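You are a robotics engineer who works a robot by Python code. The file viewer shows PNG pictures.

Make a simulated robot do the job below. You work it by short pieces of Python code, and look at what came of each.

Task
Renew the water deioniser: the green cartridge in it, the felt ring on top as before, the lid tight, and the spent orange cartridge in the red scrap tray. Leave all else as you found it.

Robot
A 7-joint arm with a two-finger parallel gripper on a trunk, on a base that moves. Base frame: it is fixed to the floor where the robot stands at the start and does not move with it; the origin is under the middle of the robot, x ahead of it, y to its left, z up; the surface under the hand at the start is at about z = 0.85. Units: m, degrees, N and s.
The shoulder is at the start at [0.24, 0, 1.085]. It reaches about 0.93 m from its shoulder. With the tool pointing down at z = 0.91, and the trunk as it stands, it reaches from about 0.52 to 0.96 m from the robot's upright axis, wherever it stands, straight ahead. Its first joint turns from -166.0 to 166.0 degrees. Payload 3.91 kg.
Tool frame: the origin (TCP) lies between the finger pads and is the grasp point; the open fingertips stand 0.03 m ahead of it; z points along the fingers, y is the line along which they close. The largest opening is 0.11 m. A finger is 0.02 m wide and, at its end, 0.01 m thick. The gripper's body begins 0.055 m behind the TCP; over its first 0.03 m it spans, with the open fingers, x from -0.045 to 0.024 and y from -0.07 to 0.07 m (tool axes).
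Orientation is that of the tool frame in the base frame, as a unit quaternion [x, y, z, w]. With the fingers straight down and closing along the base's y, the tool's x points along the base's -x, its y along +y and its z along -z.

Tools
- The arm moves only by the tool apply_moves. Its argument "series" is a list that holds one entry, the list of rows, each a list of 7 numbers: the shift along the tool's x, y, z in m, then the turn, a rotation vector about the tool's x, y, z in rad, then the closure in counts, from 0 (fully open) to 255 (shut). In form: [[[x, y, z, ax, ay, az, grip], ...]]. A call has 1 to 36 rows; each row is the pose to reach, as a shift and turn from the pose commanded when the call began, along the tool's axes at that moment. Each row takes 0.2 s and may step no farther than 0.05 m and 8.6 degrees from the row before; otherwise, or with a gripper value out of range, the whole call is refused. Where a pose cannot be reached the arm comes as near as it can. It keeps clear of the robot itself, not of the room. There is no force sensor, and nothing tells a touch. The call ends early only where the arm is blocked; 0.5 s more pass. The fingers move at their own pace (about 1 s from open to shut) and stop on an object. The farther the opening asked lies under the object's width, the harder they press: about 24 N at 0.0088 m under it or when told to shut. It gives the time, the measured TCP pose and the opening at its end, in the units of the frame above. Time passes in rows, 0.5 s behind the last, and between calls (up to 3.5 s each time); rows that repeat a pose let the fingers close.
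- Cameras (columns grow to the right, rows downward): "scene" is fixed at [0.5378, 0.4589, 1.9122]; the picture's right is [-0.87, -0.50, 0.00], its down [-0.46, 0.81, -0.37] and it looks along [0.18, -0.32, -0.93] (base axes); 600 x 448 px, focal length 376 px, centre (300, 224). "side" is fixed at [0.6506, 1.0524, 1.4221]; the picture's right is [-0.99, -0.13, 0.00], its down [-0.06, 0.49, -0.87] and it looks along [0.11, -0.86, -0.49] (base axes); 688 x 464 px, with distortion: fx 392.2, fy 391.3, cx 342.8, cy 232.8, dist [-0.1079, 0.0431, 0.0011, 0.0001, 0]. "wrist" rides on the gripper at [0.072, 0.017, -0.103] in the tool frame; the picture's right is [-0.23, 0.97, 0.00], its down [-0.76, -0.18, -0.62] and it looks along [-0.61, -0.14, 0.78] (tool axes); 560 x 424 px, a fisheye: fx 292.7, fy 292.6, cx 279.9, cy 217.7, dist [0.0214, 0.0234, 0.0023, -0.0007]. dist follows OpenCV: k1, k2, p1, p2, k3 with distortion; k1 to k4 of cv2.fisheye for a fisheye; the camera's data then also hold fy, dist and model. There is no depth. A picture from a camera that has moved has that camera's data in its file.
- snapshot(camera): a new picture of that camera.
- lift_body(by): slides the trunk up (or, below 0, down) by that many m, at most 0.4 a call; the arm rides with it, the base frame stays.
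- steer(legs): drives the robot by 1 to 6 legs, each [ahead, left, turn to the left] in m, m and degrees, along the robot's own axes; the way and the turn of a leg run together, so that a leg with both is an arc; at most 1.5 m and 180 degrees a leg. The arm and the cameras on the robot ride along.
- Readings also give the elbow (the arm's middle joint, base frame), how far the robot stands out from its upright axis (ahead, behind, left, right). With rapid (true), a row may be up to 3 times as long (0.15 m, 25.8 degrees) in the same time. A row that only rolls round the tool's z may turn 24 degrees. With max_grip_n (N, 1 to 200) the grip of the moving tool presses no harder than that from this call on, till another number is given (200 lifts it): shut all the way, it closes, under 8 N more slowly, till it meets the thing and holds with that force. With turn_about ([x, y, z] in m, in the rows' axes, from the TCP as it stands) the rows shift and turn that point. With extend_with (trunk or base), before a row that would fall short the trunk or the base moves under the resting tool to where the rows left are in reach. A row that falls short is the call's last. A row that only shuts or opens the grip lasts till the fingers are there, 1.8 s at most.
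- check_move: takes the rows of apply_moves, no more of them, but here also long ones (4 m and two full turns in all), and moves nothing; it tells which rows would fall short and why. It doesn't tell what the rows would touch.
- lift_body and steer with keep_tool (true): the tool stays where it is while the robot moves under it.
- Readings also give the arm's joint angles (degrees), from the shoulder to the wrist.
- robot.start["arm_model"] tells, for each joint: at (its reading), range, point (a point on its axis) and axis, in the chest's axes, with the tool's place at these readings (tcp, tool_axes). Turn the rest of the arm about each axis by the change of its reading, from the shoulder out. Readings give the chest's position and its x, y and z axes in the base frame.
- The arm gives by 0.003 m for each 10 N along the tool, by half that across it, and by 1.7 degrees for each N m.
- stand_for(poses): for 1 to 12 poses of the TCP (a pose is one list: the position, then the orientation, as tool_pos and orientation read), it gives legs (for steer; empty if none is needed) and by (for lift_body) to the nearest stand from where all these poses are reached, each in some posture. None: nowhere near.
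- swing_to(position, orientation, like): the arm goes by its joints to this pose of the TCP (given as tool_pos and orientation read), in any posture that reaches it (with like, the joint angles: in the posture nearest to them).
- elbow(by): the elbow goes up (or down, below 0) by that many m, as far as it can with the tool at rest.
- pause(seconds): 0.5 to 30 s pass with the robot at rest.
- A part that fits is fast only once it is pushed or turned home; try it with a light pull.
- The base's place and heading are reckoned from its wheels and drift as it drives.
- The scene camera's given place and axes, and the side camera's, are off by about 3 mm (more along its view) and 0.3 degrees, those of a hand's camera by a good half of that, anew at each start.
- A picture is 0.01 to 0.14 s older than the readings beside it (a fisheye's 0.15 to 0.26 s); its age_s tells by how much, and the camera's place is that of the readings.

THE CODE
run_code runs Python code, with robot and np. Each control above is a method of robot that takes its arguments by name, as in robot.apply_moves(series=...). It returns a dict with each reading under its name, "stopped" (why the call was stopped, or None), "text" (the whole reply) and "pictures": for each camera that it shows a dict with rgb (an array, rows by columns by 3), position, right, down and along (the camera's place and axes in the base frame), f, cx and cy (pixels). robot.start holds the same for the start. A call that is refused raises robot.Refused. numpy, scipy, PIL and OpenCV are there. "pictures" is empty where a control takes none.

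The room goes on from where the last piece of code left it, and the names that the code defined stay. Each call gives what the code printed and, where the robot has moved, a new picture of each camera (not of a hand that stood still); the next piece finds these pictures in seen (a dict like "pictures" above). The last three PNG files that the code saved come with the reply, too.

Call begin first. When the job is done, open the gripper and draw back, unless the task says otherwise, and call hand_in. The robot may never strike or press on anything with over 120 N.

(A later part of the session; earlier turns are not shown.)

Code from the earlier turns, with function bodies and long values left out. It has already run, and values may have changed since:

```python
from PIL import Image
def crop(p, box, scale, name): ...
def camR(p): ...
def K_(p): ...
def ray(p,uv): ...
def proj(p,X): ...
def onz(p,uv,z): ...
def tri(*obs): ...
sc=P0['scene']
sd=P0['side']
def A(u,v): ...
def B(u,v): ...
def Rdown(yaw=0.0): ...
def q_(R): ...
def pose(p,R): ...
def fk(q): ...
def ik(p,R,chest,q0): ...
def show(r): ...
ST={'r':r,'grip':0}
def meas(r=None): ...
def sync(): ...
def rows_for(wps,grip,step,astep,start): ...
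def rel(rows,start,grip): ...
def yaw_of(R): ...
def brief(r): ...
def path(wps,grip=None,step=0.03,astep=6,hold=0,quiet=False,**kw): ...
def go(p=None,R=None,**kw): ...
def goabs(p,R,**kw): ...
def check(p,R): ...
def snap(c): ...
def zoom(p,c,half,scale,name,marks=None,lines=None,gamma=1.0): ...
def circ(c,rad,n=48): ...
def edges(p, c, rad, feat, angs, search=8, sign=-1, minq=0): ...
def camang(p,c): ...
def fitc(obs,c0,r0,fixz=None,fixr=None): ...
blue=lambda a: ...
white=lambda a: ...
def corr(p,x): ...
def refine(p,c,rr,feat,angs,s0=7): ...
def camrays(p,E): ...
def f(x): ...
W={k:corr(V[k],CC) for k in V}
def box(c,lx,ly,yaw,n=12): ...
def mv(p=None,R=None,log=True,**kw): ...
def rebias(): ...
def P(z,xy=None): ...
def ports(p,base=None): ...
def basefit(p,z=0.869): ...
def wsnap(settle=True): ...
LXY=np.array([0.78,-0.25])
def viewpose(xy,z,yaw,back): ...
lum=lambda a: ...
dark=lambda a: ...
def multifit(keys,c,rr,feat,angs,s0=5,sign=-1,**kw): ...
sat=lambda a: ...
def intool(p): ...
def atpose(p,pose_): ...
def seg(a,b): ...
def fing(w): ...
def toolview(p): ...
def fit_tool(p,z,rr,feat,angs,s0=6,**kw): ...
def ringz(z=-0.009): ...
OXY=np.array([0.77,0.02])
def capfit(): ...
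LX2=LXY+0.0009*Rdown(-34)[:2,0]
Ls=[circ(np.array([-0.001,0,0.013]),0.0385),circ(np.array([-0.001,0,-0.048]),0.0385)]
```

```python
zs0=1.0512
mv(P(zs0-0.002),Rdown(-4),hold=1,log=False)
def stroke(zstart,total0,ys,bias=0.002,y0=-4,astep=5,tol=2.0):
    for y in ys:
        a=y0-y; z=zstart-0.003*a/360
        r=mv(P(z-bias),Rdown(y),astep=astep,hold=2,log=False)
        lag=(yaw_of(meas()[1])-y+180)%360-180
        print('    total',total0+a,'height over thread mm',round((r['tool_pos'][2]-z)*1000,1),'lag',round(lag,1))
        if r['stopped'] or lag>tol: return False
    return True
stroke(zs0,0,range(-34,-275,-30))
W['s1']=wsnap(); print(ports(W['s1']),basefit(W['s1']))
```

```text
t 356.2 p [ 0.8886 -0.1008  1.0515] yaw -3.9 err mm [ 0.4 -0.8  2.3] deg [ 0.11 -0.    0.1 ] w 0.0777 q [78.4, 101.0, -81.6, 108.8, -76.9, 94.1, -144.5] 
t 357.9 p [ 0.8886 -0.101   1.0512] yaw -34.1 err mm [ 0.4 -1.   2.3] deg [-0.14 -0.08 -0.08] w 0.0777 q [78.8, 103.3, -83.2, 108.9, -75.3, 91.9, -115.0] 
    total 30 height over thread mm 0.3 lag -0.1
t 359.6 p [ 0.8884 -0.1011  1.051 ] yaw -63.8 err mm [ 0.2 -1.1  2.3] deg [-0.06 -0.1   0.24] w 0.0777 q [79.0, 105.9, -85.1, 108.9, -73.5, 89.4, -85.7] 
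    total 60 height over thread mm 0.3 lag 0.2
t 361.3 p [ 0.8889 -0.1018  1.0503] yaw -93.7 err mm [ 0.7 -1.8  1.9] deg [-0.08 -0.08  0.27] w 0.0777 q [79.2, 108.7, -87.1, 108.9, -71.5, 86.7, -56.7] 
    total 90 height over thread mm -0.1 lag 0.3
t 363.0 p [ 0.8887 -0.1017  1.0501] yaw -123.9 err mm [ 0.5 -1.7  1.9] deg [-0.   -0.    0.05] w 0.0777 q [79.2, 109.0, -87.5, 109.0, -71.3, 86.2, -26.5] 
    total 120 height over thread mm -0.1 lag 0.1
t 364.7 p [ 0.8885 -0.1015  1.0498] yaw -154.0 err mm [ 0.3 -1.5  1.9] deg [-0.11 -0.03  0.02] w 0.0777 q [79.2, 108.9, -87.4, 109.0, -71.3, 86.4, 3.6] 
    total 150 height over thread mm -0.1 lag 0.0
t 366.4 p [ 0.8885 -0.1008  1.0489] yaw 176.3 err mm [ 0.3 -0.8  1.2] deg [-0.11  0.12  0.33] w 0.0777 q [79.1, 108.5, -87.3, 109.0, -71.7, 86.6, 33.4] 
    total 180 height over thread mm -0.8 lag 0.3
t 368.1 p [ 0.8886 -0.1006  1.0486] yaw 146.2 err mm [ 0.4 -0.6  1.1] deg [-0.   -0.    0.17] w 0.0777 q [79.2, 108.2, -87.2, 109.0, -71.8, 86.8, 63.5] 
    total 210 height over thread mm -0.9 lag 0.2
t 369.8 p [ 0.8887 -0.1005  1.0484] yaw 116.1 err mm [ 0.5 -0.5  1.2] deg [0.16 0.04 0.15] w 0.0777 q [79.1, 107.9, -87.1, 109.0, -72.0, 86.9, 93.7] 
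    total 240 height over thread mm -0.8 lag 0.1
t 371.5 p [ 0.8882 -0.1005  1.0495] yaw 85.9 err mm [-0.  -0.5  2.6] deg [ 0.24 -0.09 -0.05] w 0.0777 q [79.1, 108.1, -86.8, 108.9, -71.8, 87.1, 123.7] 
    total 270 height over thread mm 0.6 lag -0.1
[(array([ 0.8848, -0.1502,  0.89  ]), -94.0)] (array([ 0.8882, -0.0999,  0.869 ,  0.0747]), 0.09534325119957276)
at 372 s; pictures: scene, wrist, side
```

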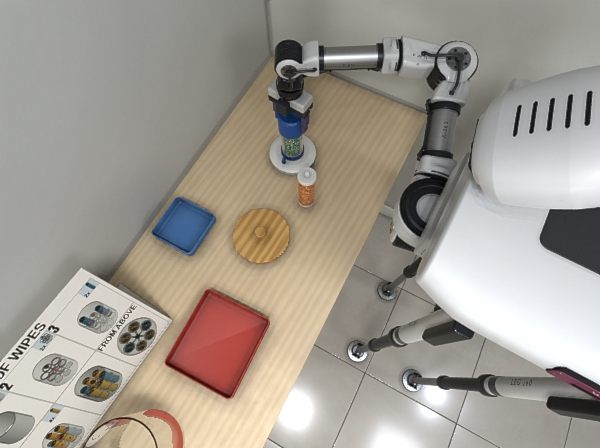

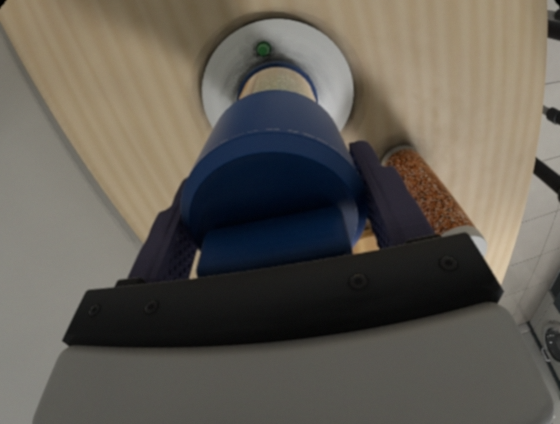

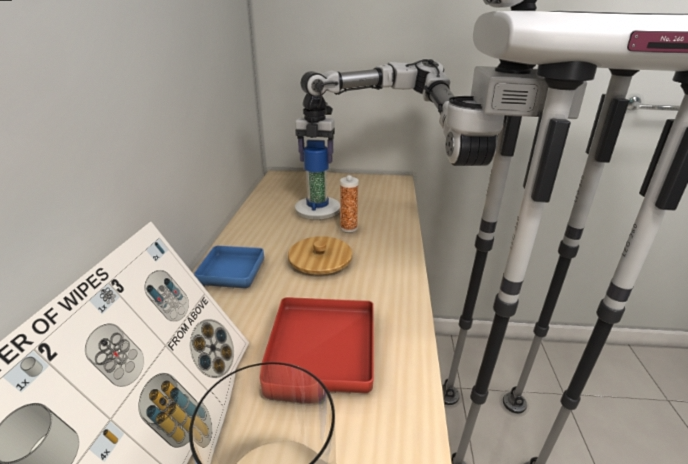

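```python
z1=zs0-0.00225
mv(P(z1+0.0025),Rdown(-274),hold=2,log=False)
def regrip(z,yfrom=-274,yto=-4):
    mv(P(z),Rdown(yfrom),hold=1,log=False)
    mv(grip=0,log=False)
    mv(P(z),Rdown((yfrom+yto)/2),astep=8,log=False)
    mv(P(z),Rdown(yto),astep=8,log=False,hold=2)
    mv(grip=255,log=False); ST['r']=robot.pause(seconds=0.5)
regrip(z1)
ok=stroke(z1,270,range(-49,-275,-45),bias=0.001)
z2=z1-0.00225
if ok:
    regrip(z2); ok=stroke(z2,540,range(-49,-275,-45),bias=0.001)
W['s3']=wsnap(); print(ports(W['s3']),basefit(W['s3']))
```

```text
t 372.7 p [ 0.8883 -0.1005  1.0495] yaw 85.9 err mm [ 0.1 -0.5 -1.9] deg [ 0.24 -0.09 -0.05] w 0.0777 q [79.2, 108.2, -86.7, 109.0, -71.7, 87.1, 123.7] 
t 373.2 p [ 0.8883 -0.1005  1.0495] yaw 85.9 err mm [ 0.1 -0.5  0.6] deg [ 0.24 -0.09 -0.05] w 0.0777 q [79.2, 108.1, -86.8, 108.9, -71.7, 87.1, 123.7] 
t 374.2 p [ 0.8895 -0.0996  1.0495] yaw 85.9 err mm [1.3 0.4 0.6] deg [ 0.24 -0.09 -0.05] w 0.1094 q [79.2, 108.2, -86.7, 108.9, -71.7, 87.1, 123.6] 
t 378.1 p [ 0.8883 -0.0994  1.0483] yaw -138.7 err mm [ 0.1  0.6 -0.6] deg [ 0.04 -0.11  0.33] w 0.1094 q [77.9, 97.6, -79.4, 109.1, -79.4, 97.3, -8.8] 
t 382.0 p [ 0.8881 -0.0996  1.0487] yaw -3.8 err mm [-0.1  0.4 -0.2] deg [-0.01 -0.23  0.22] w 0.1094 q [77.7, 95.1, -78.1, 109.4, -81.3, 99.1, -143.3] 
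t 383.4 p [ 0.8883 -0.1009  1.0483] yaw -3.9 err mm [ 0.1 -0.9 -0.6] deg [-0.23  0.01  0.1 ] w 0.0778 q [77.5, 95.3, -78.3, 109.2, -81.2, 99.4, -143.2] 
t 386.2 p [ 0.8885 -0.1005  1.0479] yaw -49.0 err mm [ 0.3 -0.5  0.3] deg [-0.16  0.2  -0.03] w 0.0778 q [77.9, 97.9, -80.2, 109.1, -79.3, 96.8, -98.7] 
    total 315 height over thread mm -0.7 lag -0.0
t 388.5 p [ 0.8884 -0.0991  1.0474] yaw -93.8 err mm [0.2 0.9 0.2] deg [0.01 0.32 0.19] w 0.0778 q [78.3, 101.0, -82.4, 108.9, -77.0, 93.7, -54.6] 
    total 360 height over thread mm -0.8 lag 0.2
t 390.8 p [ 0.8887 -0.0993  1.0471] yaw -138.8 err mm [0.5 0.7 0.3] deg [0.17 0.19 0.22] w 0.0778 q [78.8, 104.6, -85.0, 108.9, -74.4, 90.0, -10.5] 
    total 405 height over thread mm -0.7 lag 0.2
t 393.1 p [ 0.8897 -0.1006  1.0475] yaw 175.9 err mm [ 1.5 -0.6  1.1] deg [ 0.34 -0.01 -0.13] w 0.0778 q [79.2, 108.9, -88.0, 109.0, -71.3, 85.6, 33.4] 
    total 450 height over thread mm 0.1 lag -0.1
t 395.4 p [ 0.8895 -0.101   1.0471] yaw 130.9 err mm [ 1.3 -1.   1. ] deg [ 0.11 -0.3  -0.13] w 0.0778 q [79.3, 107.4, -86.9, 109.2, -72.5, 86.8, 78.9] 
    total 495 height over thread mm 0.0 lag -0.1
t 397.7 p [ 0.8899 -0.101   1.0452] yaw 85.9 err mm [ 1.7 -1.  -0.5] deg [-0.1  -0.4  -0.05] w 0.0778 q [79.4, 108.6, -87.9, 109.4, -71.9, 85.5, 123.6] 
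    total 540 height over thread mm -1.5 lag -0.1
t 398.2 p [ 0.8899 -0.101   1.0452] yaw 85.9 err mm [ 1.7 -1.  -1.5] deg [-0.1  -0.4  -0.05] w 0.0778 q [79.4, 108.7, -87.9, 109.4, -71.9, 85.5, 123.6] 
t 399.0 p [ 0.8877 -0.1     1.0465] yaw 85.9 err mm [-0.5 -0.  -0.2] deg [-0.1  -0.4  -0.05] w 0.1098 q [79.4, 108.7, -87.9, 109.6, -71.9, 85.5, 123.8] 
t 402.9 p [ 0.8894 -0.0998  1.0465] yaw -138.8 err mm [ 1.2  0.2 -0.2] deg [0.11 0.04 0.22] w 0.1098 q [78.0, 98.3, -80.3, 109.0, -78.9, 96.4, -9.0] 
t 406.8 p [ 0.8891 -0.0999  1.0463] yaw -4.0 err mm [ 0.9  0.1 -0.4] deg [-0.   -0.   -0.01] w 0.1098 q [77.7, 95.7, -79.0, 109.2, -80.8, 98.3, -143.3] 
t 408.3 p [ 0.8888 -0.1004  1.0459] yaw -4.0 err mm [ 0.6 -0.4 -0.8] deg [-0.   -0.   -0.01] w 0.0774 q [77.7, 95.7, -79.0, 109.2, -80.9, 98.4, -143.3] 
t 411.1 p [ 0.8888 -0.1004  1.0455] yaw -49.0 err mm [ 0.6 -0.4  0.2] deg [ 0.06 -0.15 -0.03] w 0.0774 q [78.2, 98.4, -81.0, 109.3, -79.1, 95.6, -98.7] 
    total 585 height over thread mm -0.8 lag -0.0
t 413.4 p [ 0.8887 -0.1009  1.0467] yaw -94.1 err mm [ 0.5 -0.9  1.8] deg [-0.08 -0.08 -0.13] w 0.0774 q [78.7, 101.6, -83.2, 109.3, -76.9, 92.4, -54.3] 
    total 630 height over thread mm 0.8 lag -0.1
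t 415.7 p [ 0.8887 -0.1008  1.0463] yaw -139.3 err mm [ 0.5 -0.8  1.7] deg [-0.07 -0.15 -0.25] w 0.0774 q [79.0, 105.4, -85.9, 109.3, -74.3, 88.7, -10.2] 
    total 675 height over thread mm 0.7 lag -0.3
t 418.0 p [ 0.8881 -0.1013  1.0452] yaw 176.0 err mm [-0.1 -1.3  1. ] deg [-0.23  0.01 -0.01] w 0.0774 q [79.1, 107.6, -87.2, 109.2, -72.5, 86.9, 34.0] 
    total 720 height over thread mm 0.0 lag -0.0
t 420.3 p [ 0.8881 -0.1013  1.0448] yaw 131.0 err mm [-0.1 -1.3  1. ] deg [-0.   -0.   -0.03] w 0.0774 q [79.1, 108.8, -88.2, 109.3, -71.7, 85.5, 78.6] 
    total 765 height over thread mm -0.0 lag -0.0
t 422.6 p [ 0.888  -0.1005  1.0437] yaw 85.9 err mm [-0.2 -0.5  0.3] deg [-0.   -0.   -0.05] w 0.0774 q [79.2, 110.1, -88.9, 109.2, -70.6, 84.6, 123.2] 
    total 810 height over thread mm -0.7 lag -0.1
[(array([ 0.8838, -0.1504,  0.89  ]), -95.0)] (array([ 0.8874, -0.1001,  0.869 ,  0.0745]), 0.07722980460810047)
at 423 s; pictures: scene, wrist, side
```

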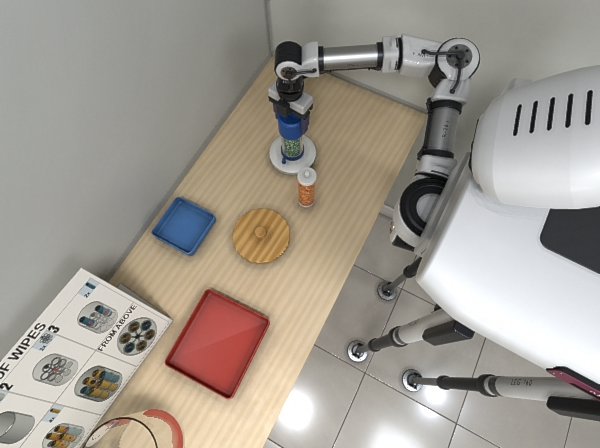

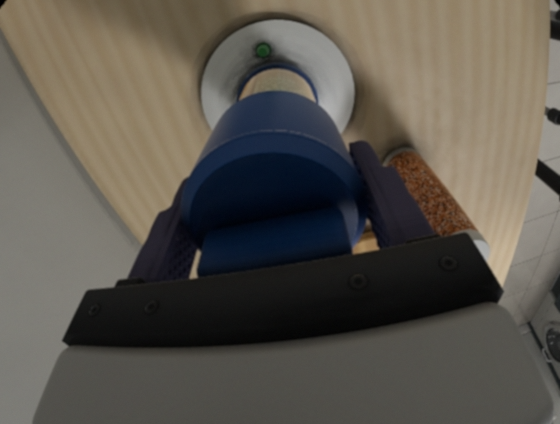

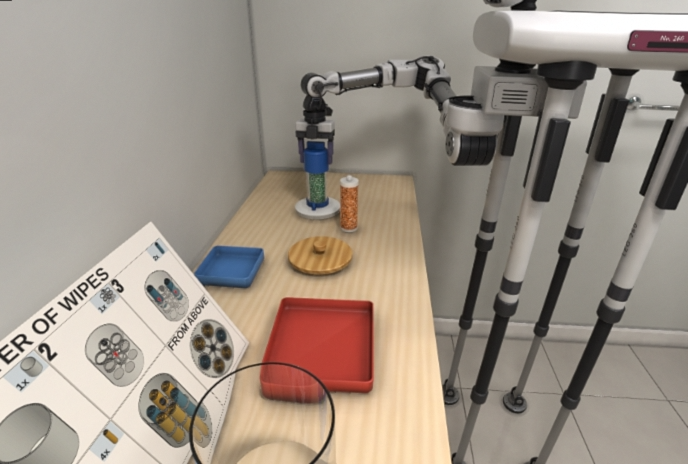

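```python
z3=z2-0.00225-0.0003
regrip(z3); W['s4a']=wsnap()
ok=stroke(z3,810,[-49,-94,-139,-184,-214,-234,-244,-254],bias=0.0005,tol=1.0)
W['s4b']=wsnap()
if ok: ok=stroke(z3,810,[-259,-264,-268,-272,-276,-280],bias=0.0005,astep=2,tol=1.0)
W['s4c']=wsnap(); print(ports(W['s4c']),basefit(W['s4c']))
Image.fromarray(np.hstack([zoom(toolview(W[k]),(277,150),(100,130),2,None,gamma=0.6) for k in ['g0','s4a','s4b','s4c']])).save('a.png')
```

```text
t 423.6 p [ 0.888  -0.1005  1.0437] yaw 85.9 err mm [-0.2 -0.5 -0.4] deg [ 0.01  0.16 -0.05] w 0.0774 q [79.2, 110.1, -88.9, 109.1, -70.6, 84.6, 123.2] 
t 424.6 p [ 0.8882 -0.0996  1.0452] yaw 85.9 err mm [-0.   0.4  1.1] deg [ 0.01  0.16 -0.05] w 0.1093 q [79.2, 110.1, -88.8, 109.3, -70.6, 84.6, 123.4] 
t 428.4 p [ 0.8881 -0.0979  1.0435] yaw -138.5 err mm [-0.1  2.1 -0.6] deg [-0.11 -0.04  0.47] w 0.1093 q [78.2, 99.2, -81.4, 109.3, -78.5, 95.0, -9.2] 
t 432.2 p [ 0.8877 -0.0984  1.0436] yaw -3.9 err mm [-0.5  1.6 -0.5] deg [ 0.11 -0.23  0.1 ] w 0.1093 q [77.5, 94.2, -77.6, 109.3, -81.8, 99.9, -143.1] 
t 433.5 p [ 0.8894 -0.1005  1.0445] yaw -4.0 err mm [ 1.2 -0.5  0.4] deg [ 0.11 -0.23 -0.01] w 0.0775 q [77.5, 94.3, -77.7, 109.3, -81.9, 99.9, -143.1] 
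t 436.8 p [ 0.8895 -0.1003  1.0441] yaw -49.0 err mm [ 1.3 -0.3  0.8] deg [-0.1  -0.21 -0.03] w 0.0775 q [78.5, 100.3, -82.1, 109.4, -77.9, 93.8, -99.1] 
    total 855 height over thread mm 0.3 lag -0.0
t 439.1 p [ 0.888  -0.0998  1.0435] yaw -93.8 err mm [-0.2  0.2  0.6] deg [-0.25 -0.07  0.19] w 0.0775 q [78.8, 103.8, -84.6, 109.3, -75.5, 90.5, -54.9] 
    total 900 height over thread mm 0.1 lag 0.2
t 441.4 p [ 0.8881 -0.0999  1.0432] yaw -138.9 err mm [-0.1  0.1  0.7] deg [-0.15  0.07  0.11] w 0.0775 q [79.0, 107.9, -87.5, 109.2, -72.4, 86.7, -11.1] 
    total 945 height over thread mm 0.2 lag 0.1
t 443.7 p [ 0.8884 -0.1004  1.0422] yaw 175.8 err mm [ 0.2 -0.4  0.1] deg [-0.11  0.12 -0.24] w 0.0775 q [79.1, 109.8, -89.0, 109.2, -71.0, 84.7, 33.4] 
    total 990 height over thread mm -0.4 lag -0.2
t 445.4 p [ 0.8884 -0.1005  1.0419] yaw 146.2 err mm [ 0.2 -0.5  0. ] deg [-0.   -0.    0.17] w 0.0775 q [79.1, 109.2, -88.9, 109.2, -71.4, 84.9, 63.3] 
    total 1020 height over thread mm -0.5 lag 0.2
t 446.7 p [ 0.8883 -0.1006  1.0418] yaw 126.3 err mm [ 0.1 -0.6  0.1] deg [0.05 0.1  0.25] w 0.0775 q [79.1, 108.2, -87.9, 109.2, -72.1, 86.1, 83.5] 
    total 1040 height over thread mm -0.4 lag 0.3
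t 447.6 p [ 0.8882 -0.1006  1.0417] yaw 116.2 err mm [-0.  -0.6  0.1] deg [-0.04  0.16  0.24] w 0.0775 q [79.1, 109.2, -88.7, 109.2, -71.3, 85.0, 93.2] 
    total 1050 height over thread mm -0.4 lag 0.2
t 448.5 p [ 0.8878 -0.1005  1.0423] yaw 106.3 err mm [-0.4 -0.5  0.7] deg [0.07 0.09 0.26] w 0.0775 q [79.1, 109.7, -89.1, 109.2, -70.9, 84.5, 102.9] 
    total 1060 height over thread mm 0.2 lag 0.3
t 450.1 p [ 0.8878 -0.1005  1.0423] yaw 101.4 err mm [-0.4 -0.5  0.8] deg [-0.02  0.16  0.45] w 0.0775 q [79.1, 110.3, -89.5, 109.2, -70.5, 84.0, 107.6] 
    total 1065 height over thread mm 0.3 lag 0.4
t 451.2 p [ 0.8878 -0.1005  1.0422] yaw 96.6 err mm [-0.4 -0.5  0.7] deg [0.08 0.09 0.65] w 0.0775 q [79.0, 107.4, -87.6, 109.2, -72.6, 86.6, 113.2] 
    total 1070 height over thread mm 0.2 lag 0.6
t 452.1 p [ 0.8878 -0.1005  1.0422] yaw 92.8 err mm [-0.4 -0.5  0.8] deg [0.08 0.08 0.75] w 0.0775 q [79.1, 107.9, -87.9, 109.2, -72.3, 86.1, 117.1] 
    total 1074 height over thread mm 0.3 lag 0.8
t 453.0 p [ 0.8877 -0.1005  1.0422] yaw 88.9 err mm [-0.5 -0.5  0.8] deg [ 0.16 -0.    0.87] w 0.0775 q [79.1, 108.3, -88.2, 109.2, -72.0, 85.7, 120.8] 
    total 1078 height over thread mm 0.3 lag 0.9
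t 454.0 p [ 0.8877 -0.1002  1.0421] yaw 85.7 err mm [-0.5 -0.2  0.7] deg [ 0.16 -0.01  1.7 ] w 0.0775 q [79.2, 108.7, -88.4, 109.4, -71.7, 85.3, 123.9] 
    total 1082 height over thread mm 0.2 lag 1.7
[(array([ 0.8848, -0.1499,  0.89  ]), -93.9)] (array([ 0.8884, -0.0996,  0.869 ,  0.0746]), 0.08485508205070824)
at 455 s; pictures: scene, wrist, side, a.png
```

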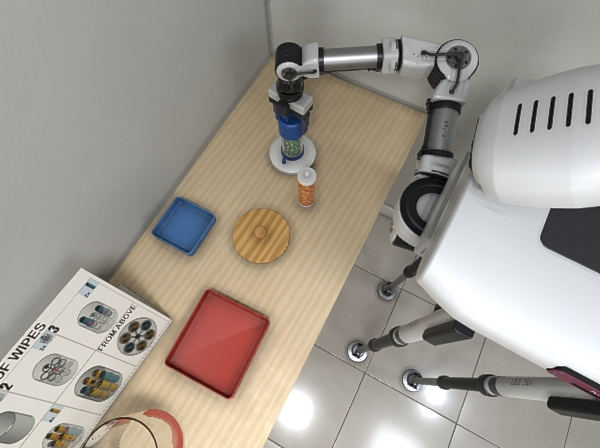

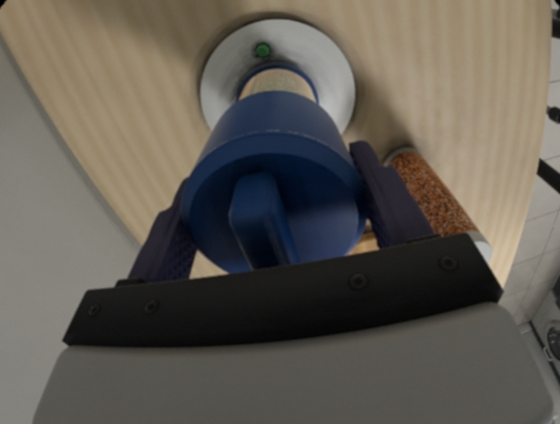

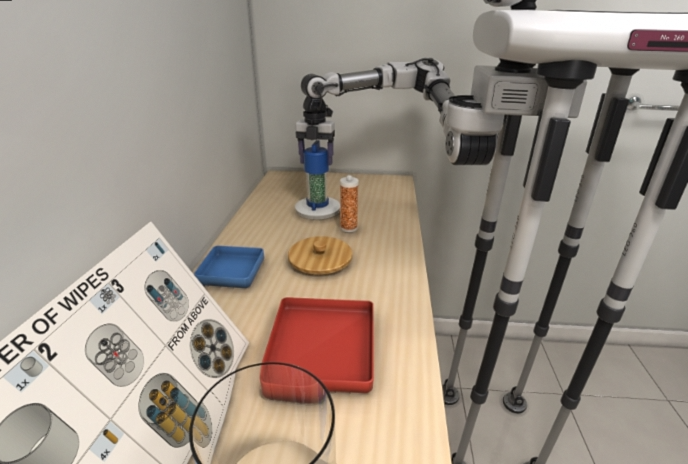

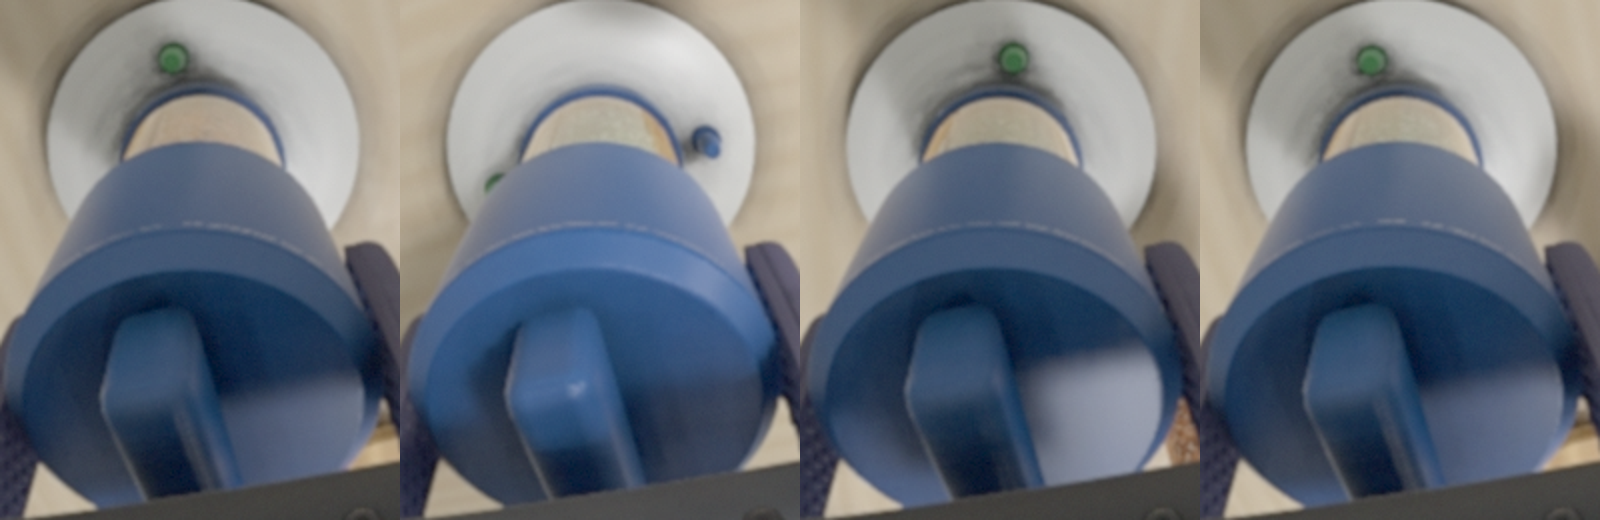

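```python
stroke(z3,810,[-278,-280,-282],bias=0.0005,astep=1,tol=3.0)
W['s4d']=wsnap(); print(ports(W['s4d']),basefit(W['s4d']))
Image.fromarray(np.hstack([zoom(toolview(W[k]),(277,150),(100,130),3,None,gamma=0.6) for k in ['s4c','s4d']])).save('a.png')
```

```text
t 455.4 p [ 0.8882 -0.0978  1.0418] yaw 83.8 err mm [-0.   2.2  0.4] deg [-0.   -0.    1.84] w 0.0775 q [79.1, 108.9, -88.6, 109.4, -71.6, 85.1, 125.7] 
    total 1084 height over thread mm -0.1 lag 1.8
t 456.3 p [ 0.8883 -0.0974  1.0417] yaw 81.7 err mm [0.1 2.6 0.4] deg [ 0.07 -0.09  1.72] w 0.0773 q [79.1, 109.2, -88.8, 109.4, -71.4, 84.8, 127.9] 
    total 1086 height over thread mm -0.1 lag 1.7
t 457.2 p [ 0.8883 -0.0975  1.0417] yaw 79.4 err mm [0.1 2.5 0.4] deg [-0.   -0.    1.45] w 0.0769 q [79.1, 109.5, -89.0, 109.5, -71.3, 84.5, 130.1] 
    total 1088 height over thread mm -0.1 lag 1.4
[(array([ 0.8844, -0.1512,  0.89  ]), -94.3)] (array([ 0.8885, -0.1009,  0.869 ,  0.0747]), 0.08546464695351197)
at 458 s; pictures: scene, wrist, side, a.png
```

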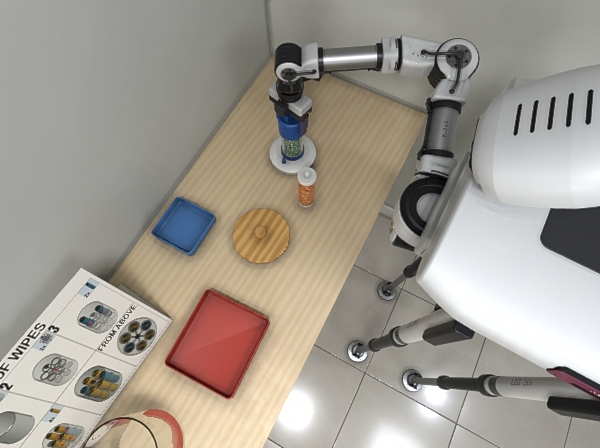

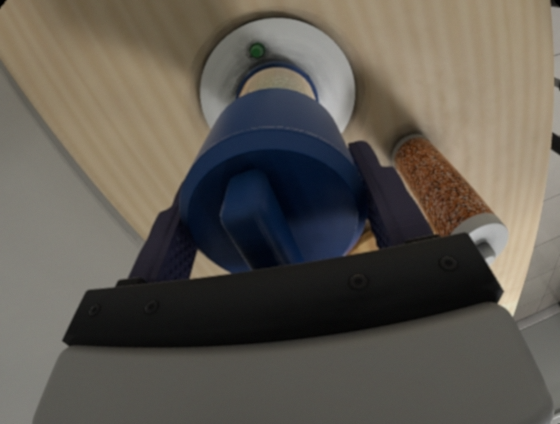

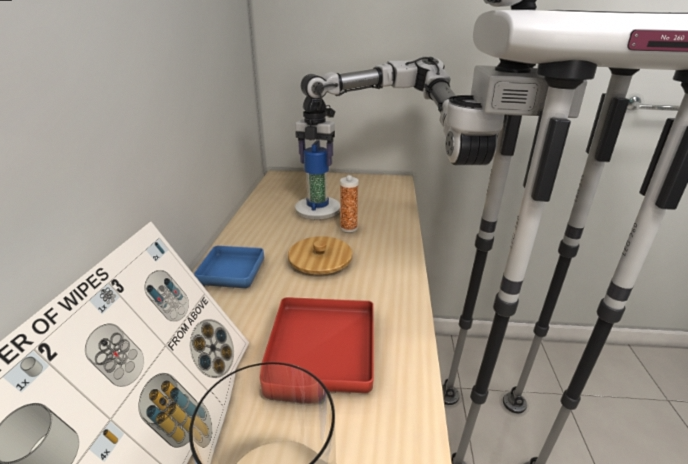

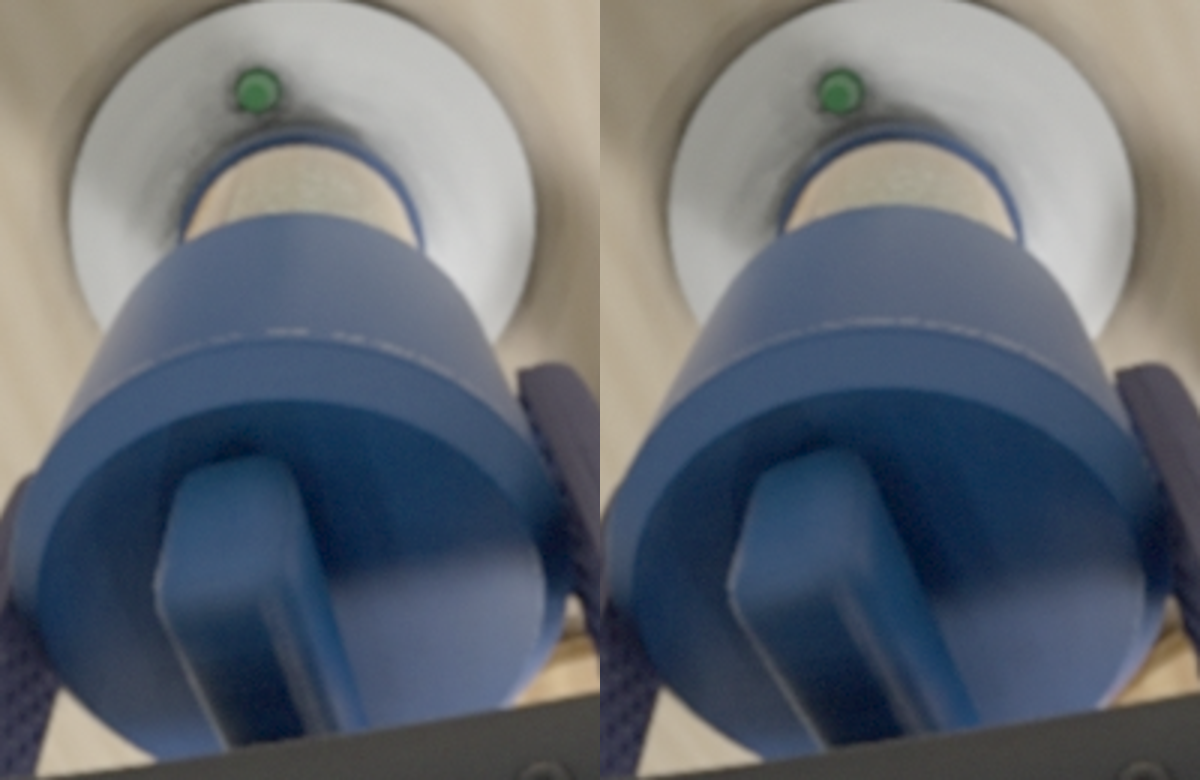

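```python
mv(grip=0,log=False)
mv(P(1.10),Rdown(-282),step=0.012)
mv(np.array([0.8914,-0.1087,1.14]),Rdown(-270),step=0.02,hold=2); W['e-270']=wsnap()
mv(np.array([0.8914,-0.1087,1.14]),Rdown(-180),astep=8)
mv(np.array([0.8929,-0.1084,1.14]),Rdown(-90),astep=8,hold=2); W['e-90']=wsnap()
for ks2 in (['l-270','l-90'],['e-270','e-90']):
    print(multifit(ks2,P(1.054),0.0385,blue,np.r_[75:150:4,210:286:4],s0=3)[:2], multifit(ks2,P(0.869),0.0747,white,np.r_[-105:106:5],s0=3)[:2])
Ls=[box(P(1.08),0.012,0.056,-4)]
ims=[zoom(W[k],(280,110),(70,95),4,None,gamma=0.7,lines=Ls) for k in ['l-270','e-270','l-90','e-90']]
Image.fromarray(np.vstack([np.hstack(ims[:2]),np.hstack(ims[2:])])).save('a.png')
```

```text
t 458.7 p [ 0.8878 -0.0978  1.0415] yaw 78.0 err mm [-0.4  2.2  0.2] deg [-0.   -0.   -0.02] w 0.11 q [79.2, 109.6, -89.1, 109.5, -71.2, 84.4, 131.5] 
t 460.1 p [ 0.8873 -0.0997  1.1002] yaw 78.0 err mm [-0.9  0.3  0.2] deg [ 0.    0.   -0.02] w 0.11 q [79.2, 109.9, -81.1, 106.2, -68.4, 92.5, 131.0] 
t 461.2 p [ 0.8916 -0.1078  1.1405] yaw 90.3 err mm [0.2 0.9 0.5] deg [ 0.08 -0.08  0.32] w 0.11 q [78.6, 111.0, -77.2, 101.8, -66.6, 97.3, 116.6] 
t 464.5 p [ 0.8912 -0.1083  1.1403] yaw -179.5 err mm [-0.2  0.4  0.3] deg [-0.11 -0.23  0.46] w 0.11 q [77.5, 106.5, -73.9, 102.0, -70.2, 101.5, 28.4] 
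t 467.4 p [ 0.8939 -0.1076  1.14  ] yaw -89.7 err mm [1.  0.8 0. ] deg [ 0.   -0.16  0.32] w 0.11 q [77.1, 106.5, -73.9, 101.5, -70.2, 101.7, -61.5] 
(array([ 0.8885, -0.0993,  1.0524,  0.0388]), 0.218) (array([ 0.8885, -0.0999,  0.867 ,  0.075 ]), 0.246)
(array([ 0.8877, -0.1   ,  1.052 ,  0.0388]), 0.235) (array([ 0.8878, -0.1003,  0.8653,  0.0754]), 0.115)
at 468 s; pictures: scene, wrist, side, a.png
```

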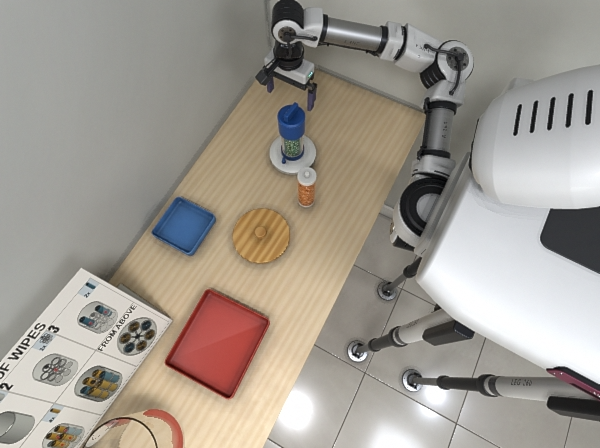

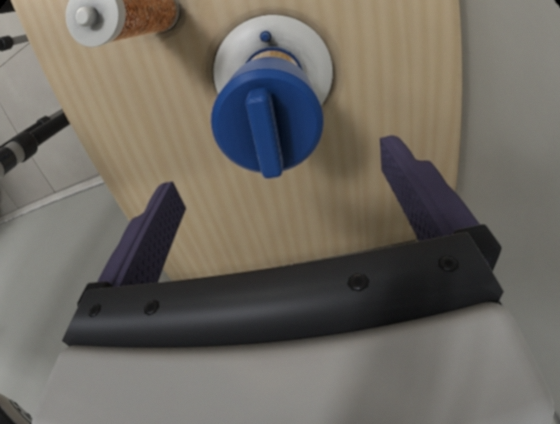

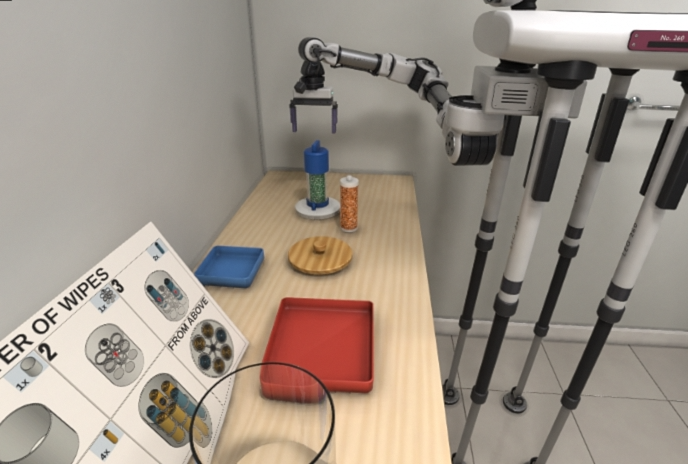

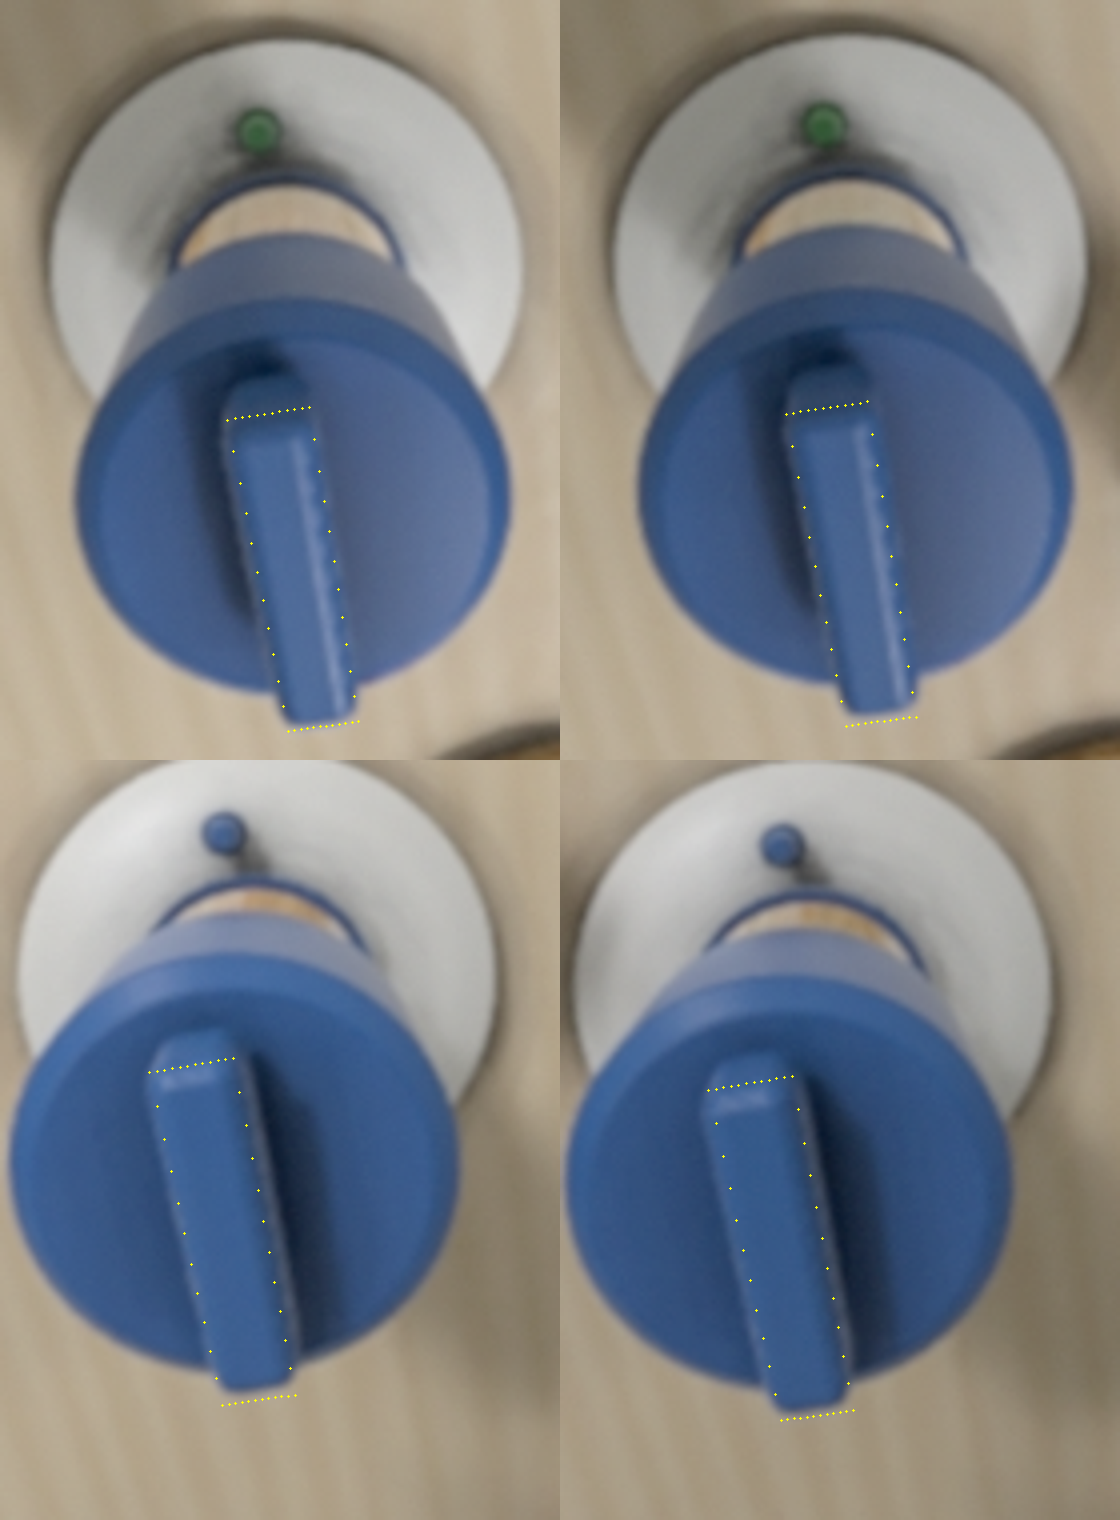

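```python
mv(np.array([0.83,-0.04,1.14]),Rdown(-45),astep=8,grip=60)
mv(P(1.10,OXY),Rdown(0),astep=8)
mv(P(1.06,OXY),Rdown(0),step=0.012,hold=2)
W['oo']=wsnap(); x,e=fit_tool(W['oo'],-0.05,0.0258,sat,np.r_[95:266:5],fixr=0.0258); print(x,e)
zoom(toolview(W['oo']),(277,140),(90,80),5,'a.png',gamma=0.9,lines=[circ(np.array([-0.0012,0.0003,-0.05]),0.0258)])
for k in ['G2','gg0']: pass
print('glass rim',onz(seen['side'],(262,420),1.05), tri((seen['scene'],(128,452)),(seen['side'],(262,420))))
TXY=np.array([0.763,0.50]); check(P(1.03,TXY),Rdown(0))
```

```text
t 469.4 p [ 0.8286 -0.0403  1.141 ] yaw -44.6 err mm [-1.4 -0.3  1. ] deg [-0.13 -0.32  0.44] w 0.0842 q [80.1, 104.8, -67.1, 117.7, -66.0, 102.3, -92.2] 
t 471.2 p [0.7701 0.0202 1.1007] yaw -0.0 err mm [0.1 0.2 0.7] deg [-0.11 -0.34 -0.  ] w 0.0842 q [81.1, 103.2, -66.7, 133.4, -64.7, 96.9, -123.5] 
t 472.5 p [0.7685 0.0198 1.0607] yaw -0.0 err mm [-1.5 -0.2  0.7] deg [-0.11 -0.34  0.  ] w 0.0842 q [81.4, 100.9, -72.6, 136.4, -70.3, 93.6, -122.8] 
[ 0.0034  0.0002 -0.0557  0.0258] 0.137
a.png origin 187 60 scale 5
glass rim [0.7687 0.8109 1.05  ] (array([0.781 , 0.7759, 0.9952]), [0.0048, 0.0048])
every row is in reach
at 473 s; pictures: scene, wrist, side, a.png
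```

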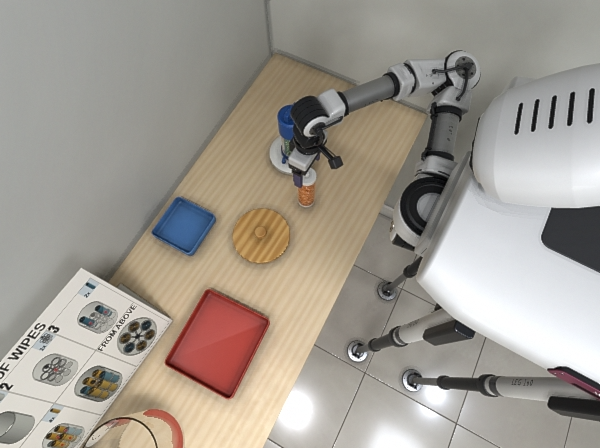

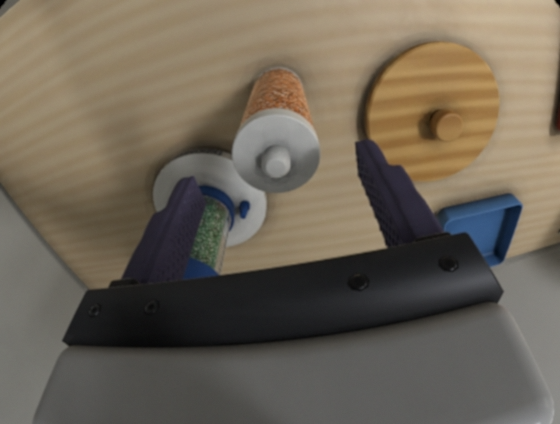

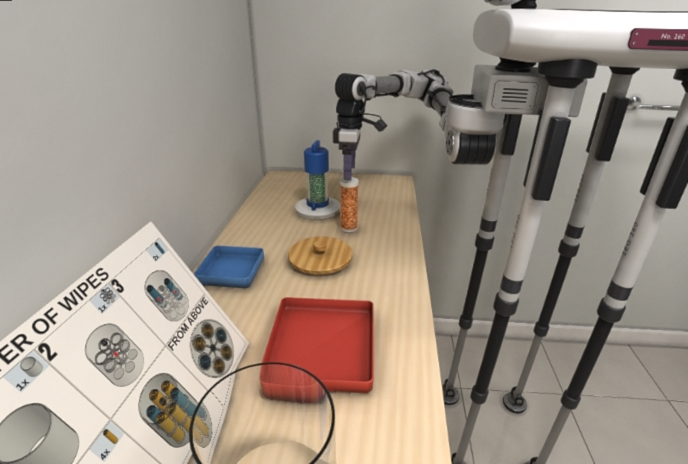

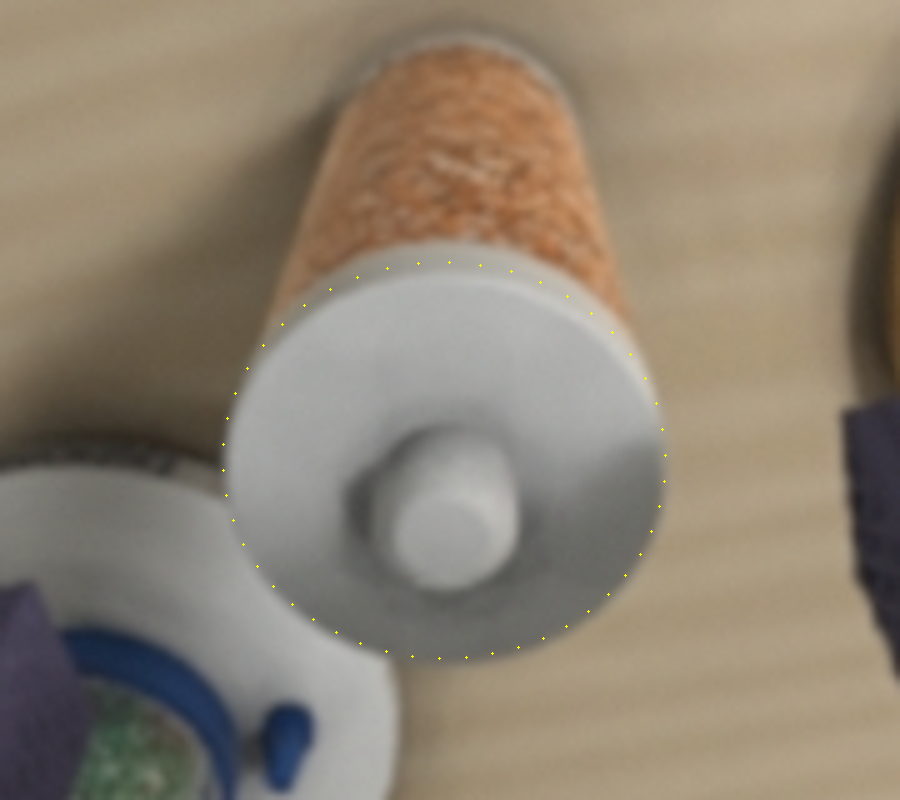

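```python
mv(P(1.022,OXY),Rdown(0),step=0.008,hold=2)
mv(grip=120,log=False); mv(grip=255,log=False); ST['r']=robot.pause(seconds=1.0)
mv(P(1.035,OXY),Rdown(0),step=0.004,hold=1)
mv(P(1.115,OXY),Rdown(0),step=0.015,hold=1)
r=mv(P(1.115,TXY),Rdown(0),step=0.02,hold=2)
r=mv(P(1.045,TXY),Rdown(0),step=0.012,hold=2)
W['ot']=wsnap(); print(ST['r']['elbow'])
```

```text
t 474.5 p [0.7689 0.0203 1.0209] yaw -0.1 err mm [-1.1  0.3 -1.1] deg [-0.11 -0.34 -0.11] w 0.0842 q [81.2, 98.5, -78.6, 138.3, -76.2, 91.1, -122.0] 
t 475.5 p [0.7689 0.0203 1.0209] yaw -0.1 err mm [-1.1  0.3 -1.1] deg [-0.11 -0.34 -0.11] w 0.0581 q [81.2, 98.5, -78.6, 138.3, -76.2, 91.0, -122.0] 
t 476.7 p [0.7689 0.0201 1.0209] yaw -0.1 err mm [-1.1  0.1 -1.1] deg [-0.   -0.34 -0.11] w 0.0517 q [81.3, 98.4, -78.5, 138.3, -76.1, 91.0, -122.1] 
t 478.8 p [0.769  0.0203 1.0349] yaw -0.1 err mm [-1.   0.3 -0.1] deg [-0.11 -0.34 -0.11] w 0.0517 q [81.3, 99.2, -76.4, 137.7, -74.1, 92.0, -122.3] 
t 480.4 p [0.7711 0.0199 1.1146] yaw -0.1 err mm [ 1.1 -0.1 -0.4] deg [-0.   -0.34 -0.11] w 0.0517 q [80.8, 103.9, -64.7, 132.2, -62.9, 98.2, -123.5] 
t 486.1 p [0.7619 0.5006 1.1147] yaw -0.1 err mm [-1.1  0.6 -0.3] deg [-0.11 -0.34 -0.11] w 0.0517 q [-5.0, 110.8, -84.1, 93.5, -69.1, 94.3, -79.8] 
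t 487.8 p [0.7624 0.5016 1.044 ] yaw -0.1 err mm [-0.6  1.6 -1. ] deg [-0.11 -0.34 -0.11] w 0.0517 q [-4.6, 105.9, -89.3, 97.8, -74.5, 88.7, -77.8] 
[0.8028, 0.1409, 1.2511]
at 488 s; pictures: scene, wrist, side
```

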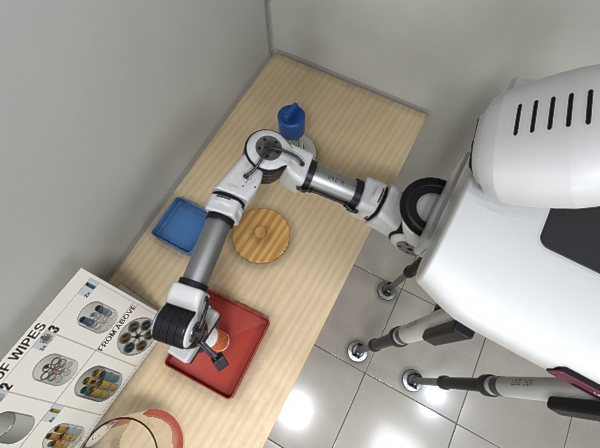

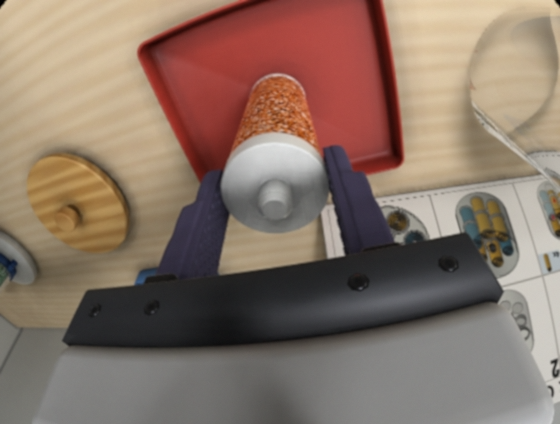

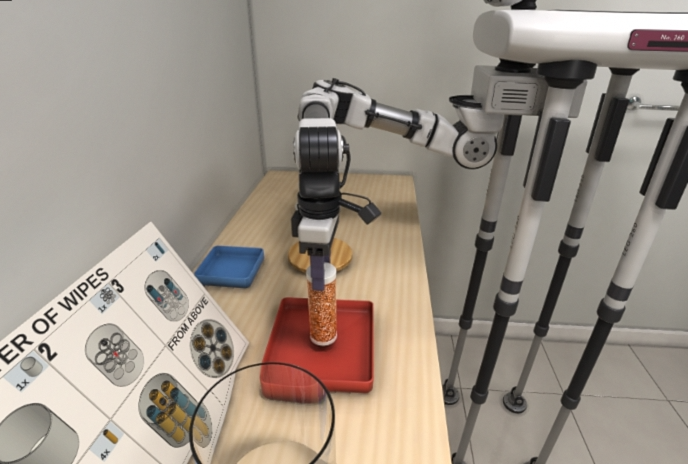

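```python
prev=None
for z in [1.035,1.031,1.028,1.026,1.024,1.022,1.020,1.018]:
    r=mv(P(z,TXY),Rdown(0),step=0.002,hold=2,log=False); zm=r['tool_pos'][2]
    if zm-z>0.0025: break
zc=zm-0.0006
mv(P(zc,TXY),Rdown(0),hold=2,log=False)
mv(grip=125,log=False); mv(grip=40,log=False)
mv(P(1.08,TXY),Rdown(0),step=0.01,hold=1)
mv(P(1.18,TXY),Rdown(0),step=0.025,grip=0)
mv(np.array([0.72,0.36,1.25]),Rdown(0),step=0.03,hold=2)
ST['r']=robot.pause(seconds=3)
sdn=snap('side'); scn=snap('scene')
Image.fromarray(np.hstack([zoom(p_,(290,270),(110,140),3,None) for p_ in (sd,sdn)])).save('a.png')
Image.fromarray(np.hstack([zoom(p_,(230,260),(120,170),3,None) for p_ in (sc,scn)])).save('b.png')
```

```text
t 489.8 p [0.7627 0.5007 1.0342] yaw -0.1 err mm [-0.3  0.7 -0.8] deg [-0.   -0.34 -0.11] w 0.0517 q [-4.6, 105.2, -90.0, 98.2, -75.3, 87.9, -77.6] 
t 490.7 p [0.7618 0.4996 1.0319] yaw -0.1 err mm [-1.2 -0.4  0.9] deg [-0.   -0.34 -0.11] w 0.0517 q [-4.6, 105.0, -90.3, 98.3, -75.6, 87.7, -77.6] 
t 491.6 p [0.7609 0.4995 1.0274] yaw -0.1 err mm [-2.1 -0.5 -0.6] deg [-0.   -0.34 -0.11] w 0.0517 q [-4.6, 104.8, -90.5, 98.5, -75.8, 87.4, -77.4] 
t 492.3 p [0.7613 0.5    1.0264] yaw -0.1 err mm [-1.7  0.   0.4] deg [-0.   -0.34 -0.11] w 0.0517 q [-4.6, 104.7, -90.7, 98.5, -75.9, 87.3, -77.4] 
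t 493.0 p [0.7612 0.4999 1.0264] yaw -0.0 err mm [-1.8 -0.1  2.4] deg [-0.   -0.34  0.  ] w 0.0517 q [-4.6, 104.6, -90.7, 98.5, -76.0, 87.3, -77.4] 
t 493.7 p [0.7611 0.4998 1.0264] yaw -0.0 err mm [-1.9 -0.2  4.4] deg [-0.   -0.34  0.  ] w 0.0517 q [-4.6, 104.6, -90.7, 98.5, -76.0, 87.2, -77.4] 
t 494.4 p [0.7612 0.4999 1.0264] yaw -0.0 err mm [-1.8 -0.1  0.6] deg [-0.   -0.34  0.  ] w 0.0517 q [-4.5, 104.7, -90.7, 98.6, -76.0, 87.3, -77.4] 
t 495.2 p [0.7628 0.5003 1.0243] yaw -0.1 err mm [-0.2  0.3 -1.5] deg [-0.34 -0.   -0.11] w 0.0563 q [-4.7, 104.5, -90.8, 98.2, -75.7, 87.4, -77.6] 
t 496.0 p [0.7627 0.5003 1.0245] yaw -0.1 err mm [-0.3  0.3 -1.3] deg [-0.34 -0.   -0.11] w 0.0921 q [-4.7, 104.5, -90.8, 98.2, -75.7, 87.4, -77.6] 
t 497.6 p [0.7616 0.501  1.0799] yaw -0.1 err mm [-1.4  1.  -0.1] deg [-0.34 -0.   -0.11] w 0.0921 q [-4.7, 108.1, -86.5, 95.7, -71.5, 91.7, -78.8] 
t 498.8 p [0.7618 0.4984 1.1797] yaw -0.1 err mm [-1.2 -1.6 -0.3] deg [-0.34 -0.   -0.11] w 0.1101 q [-6.1, 114.8, -79.9, 87.5, -65.2, 100.4, -81.9] 
t 500.6 p [0.7188 0.3602 1.2495] yaw -0.1 err mm [-1.2  0.2 -0.5] deg [-0.23 -0.   -0.11] w 0.1101 q [16.5, 118.6, -61.3, 106.2, -53.1, 105.9, -77.6]
at 504 s; pictures: scene, wrist, side, a.png, b.png
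```

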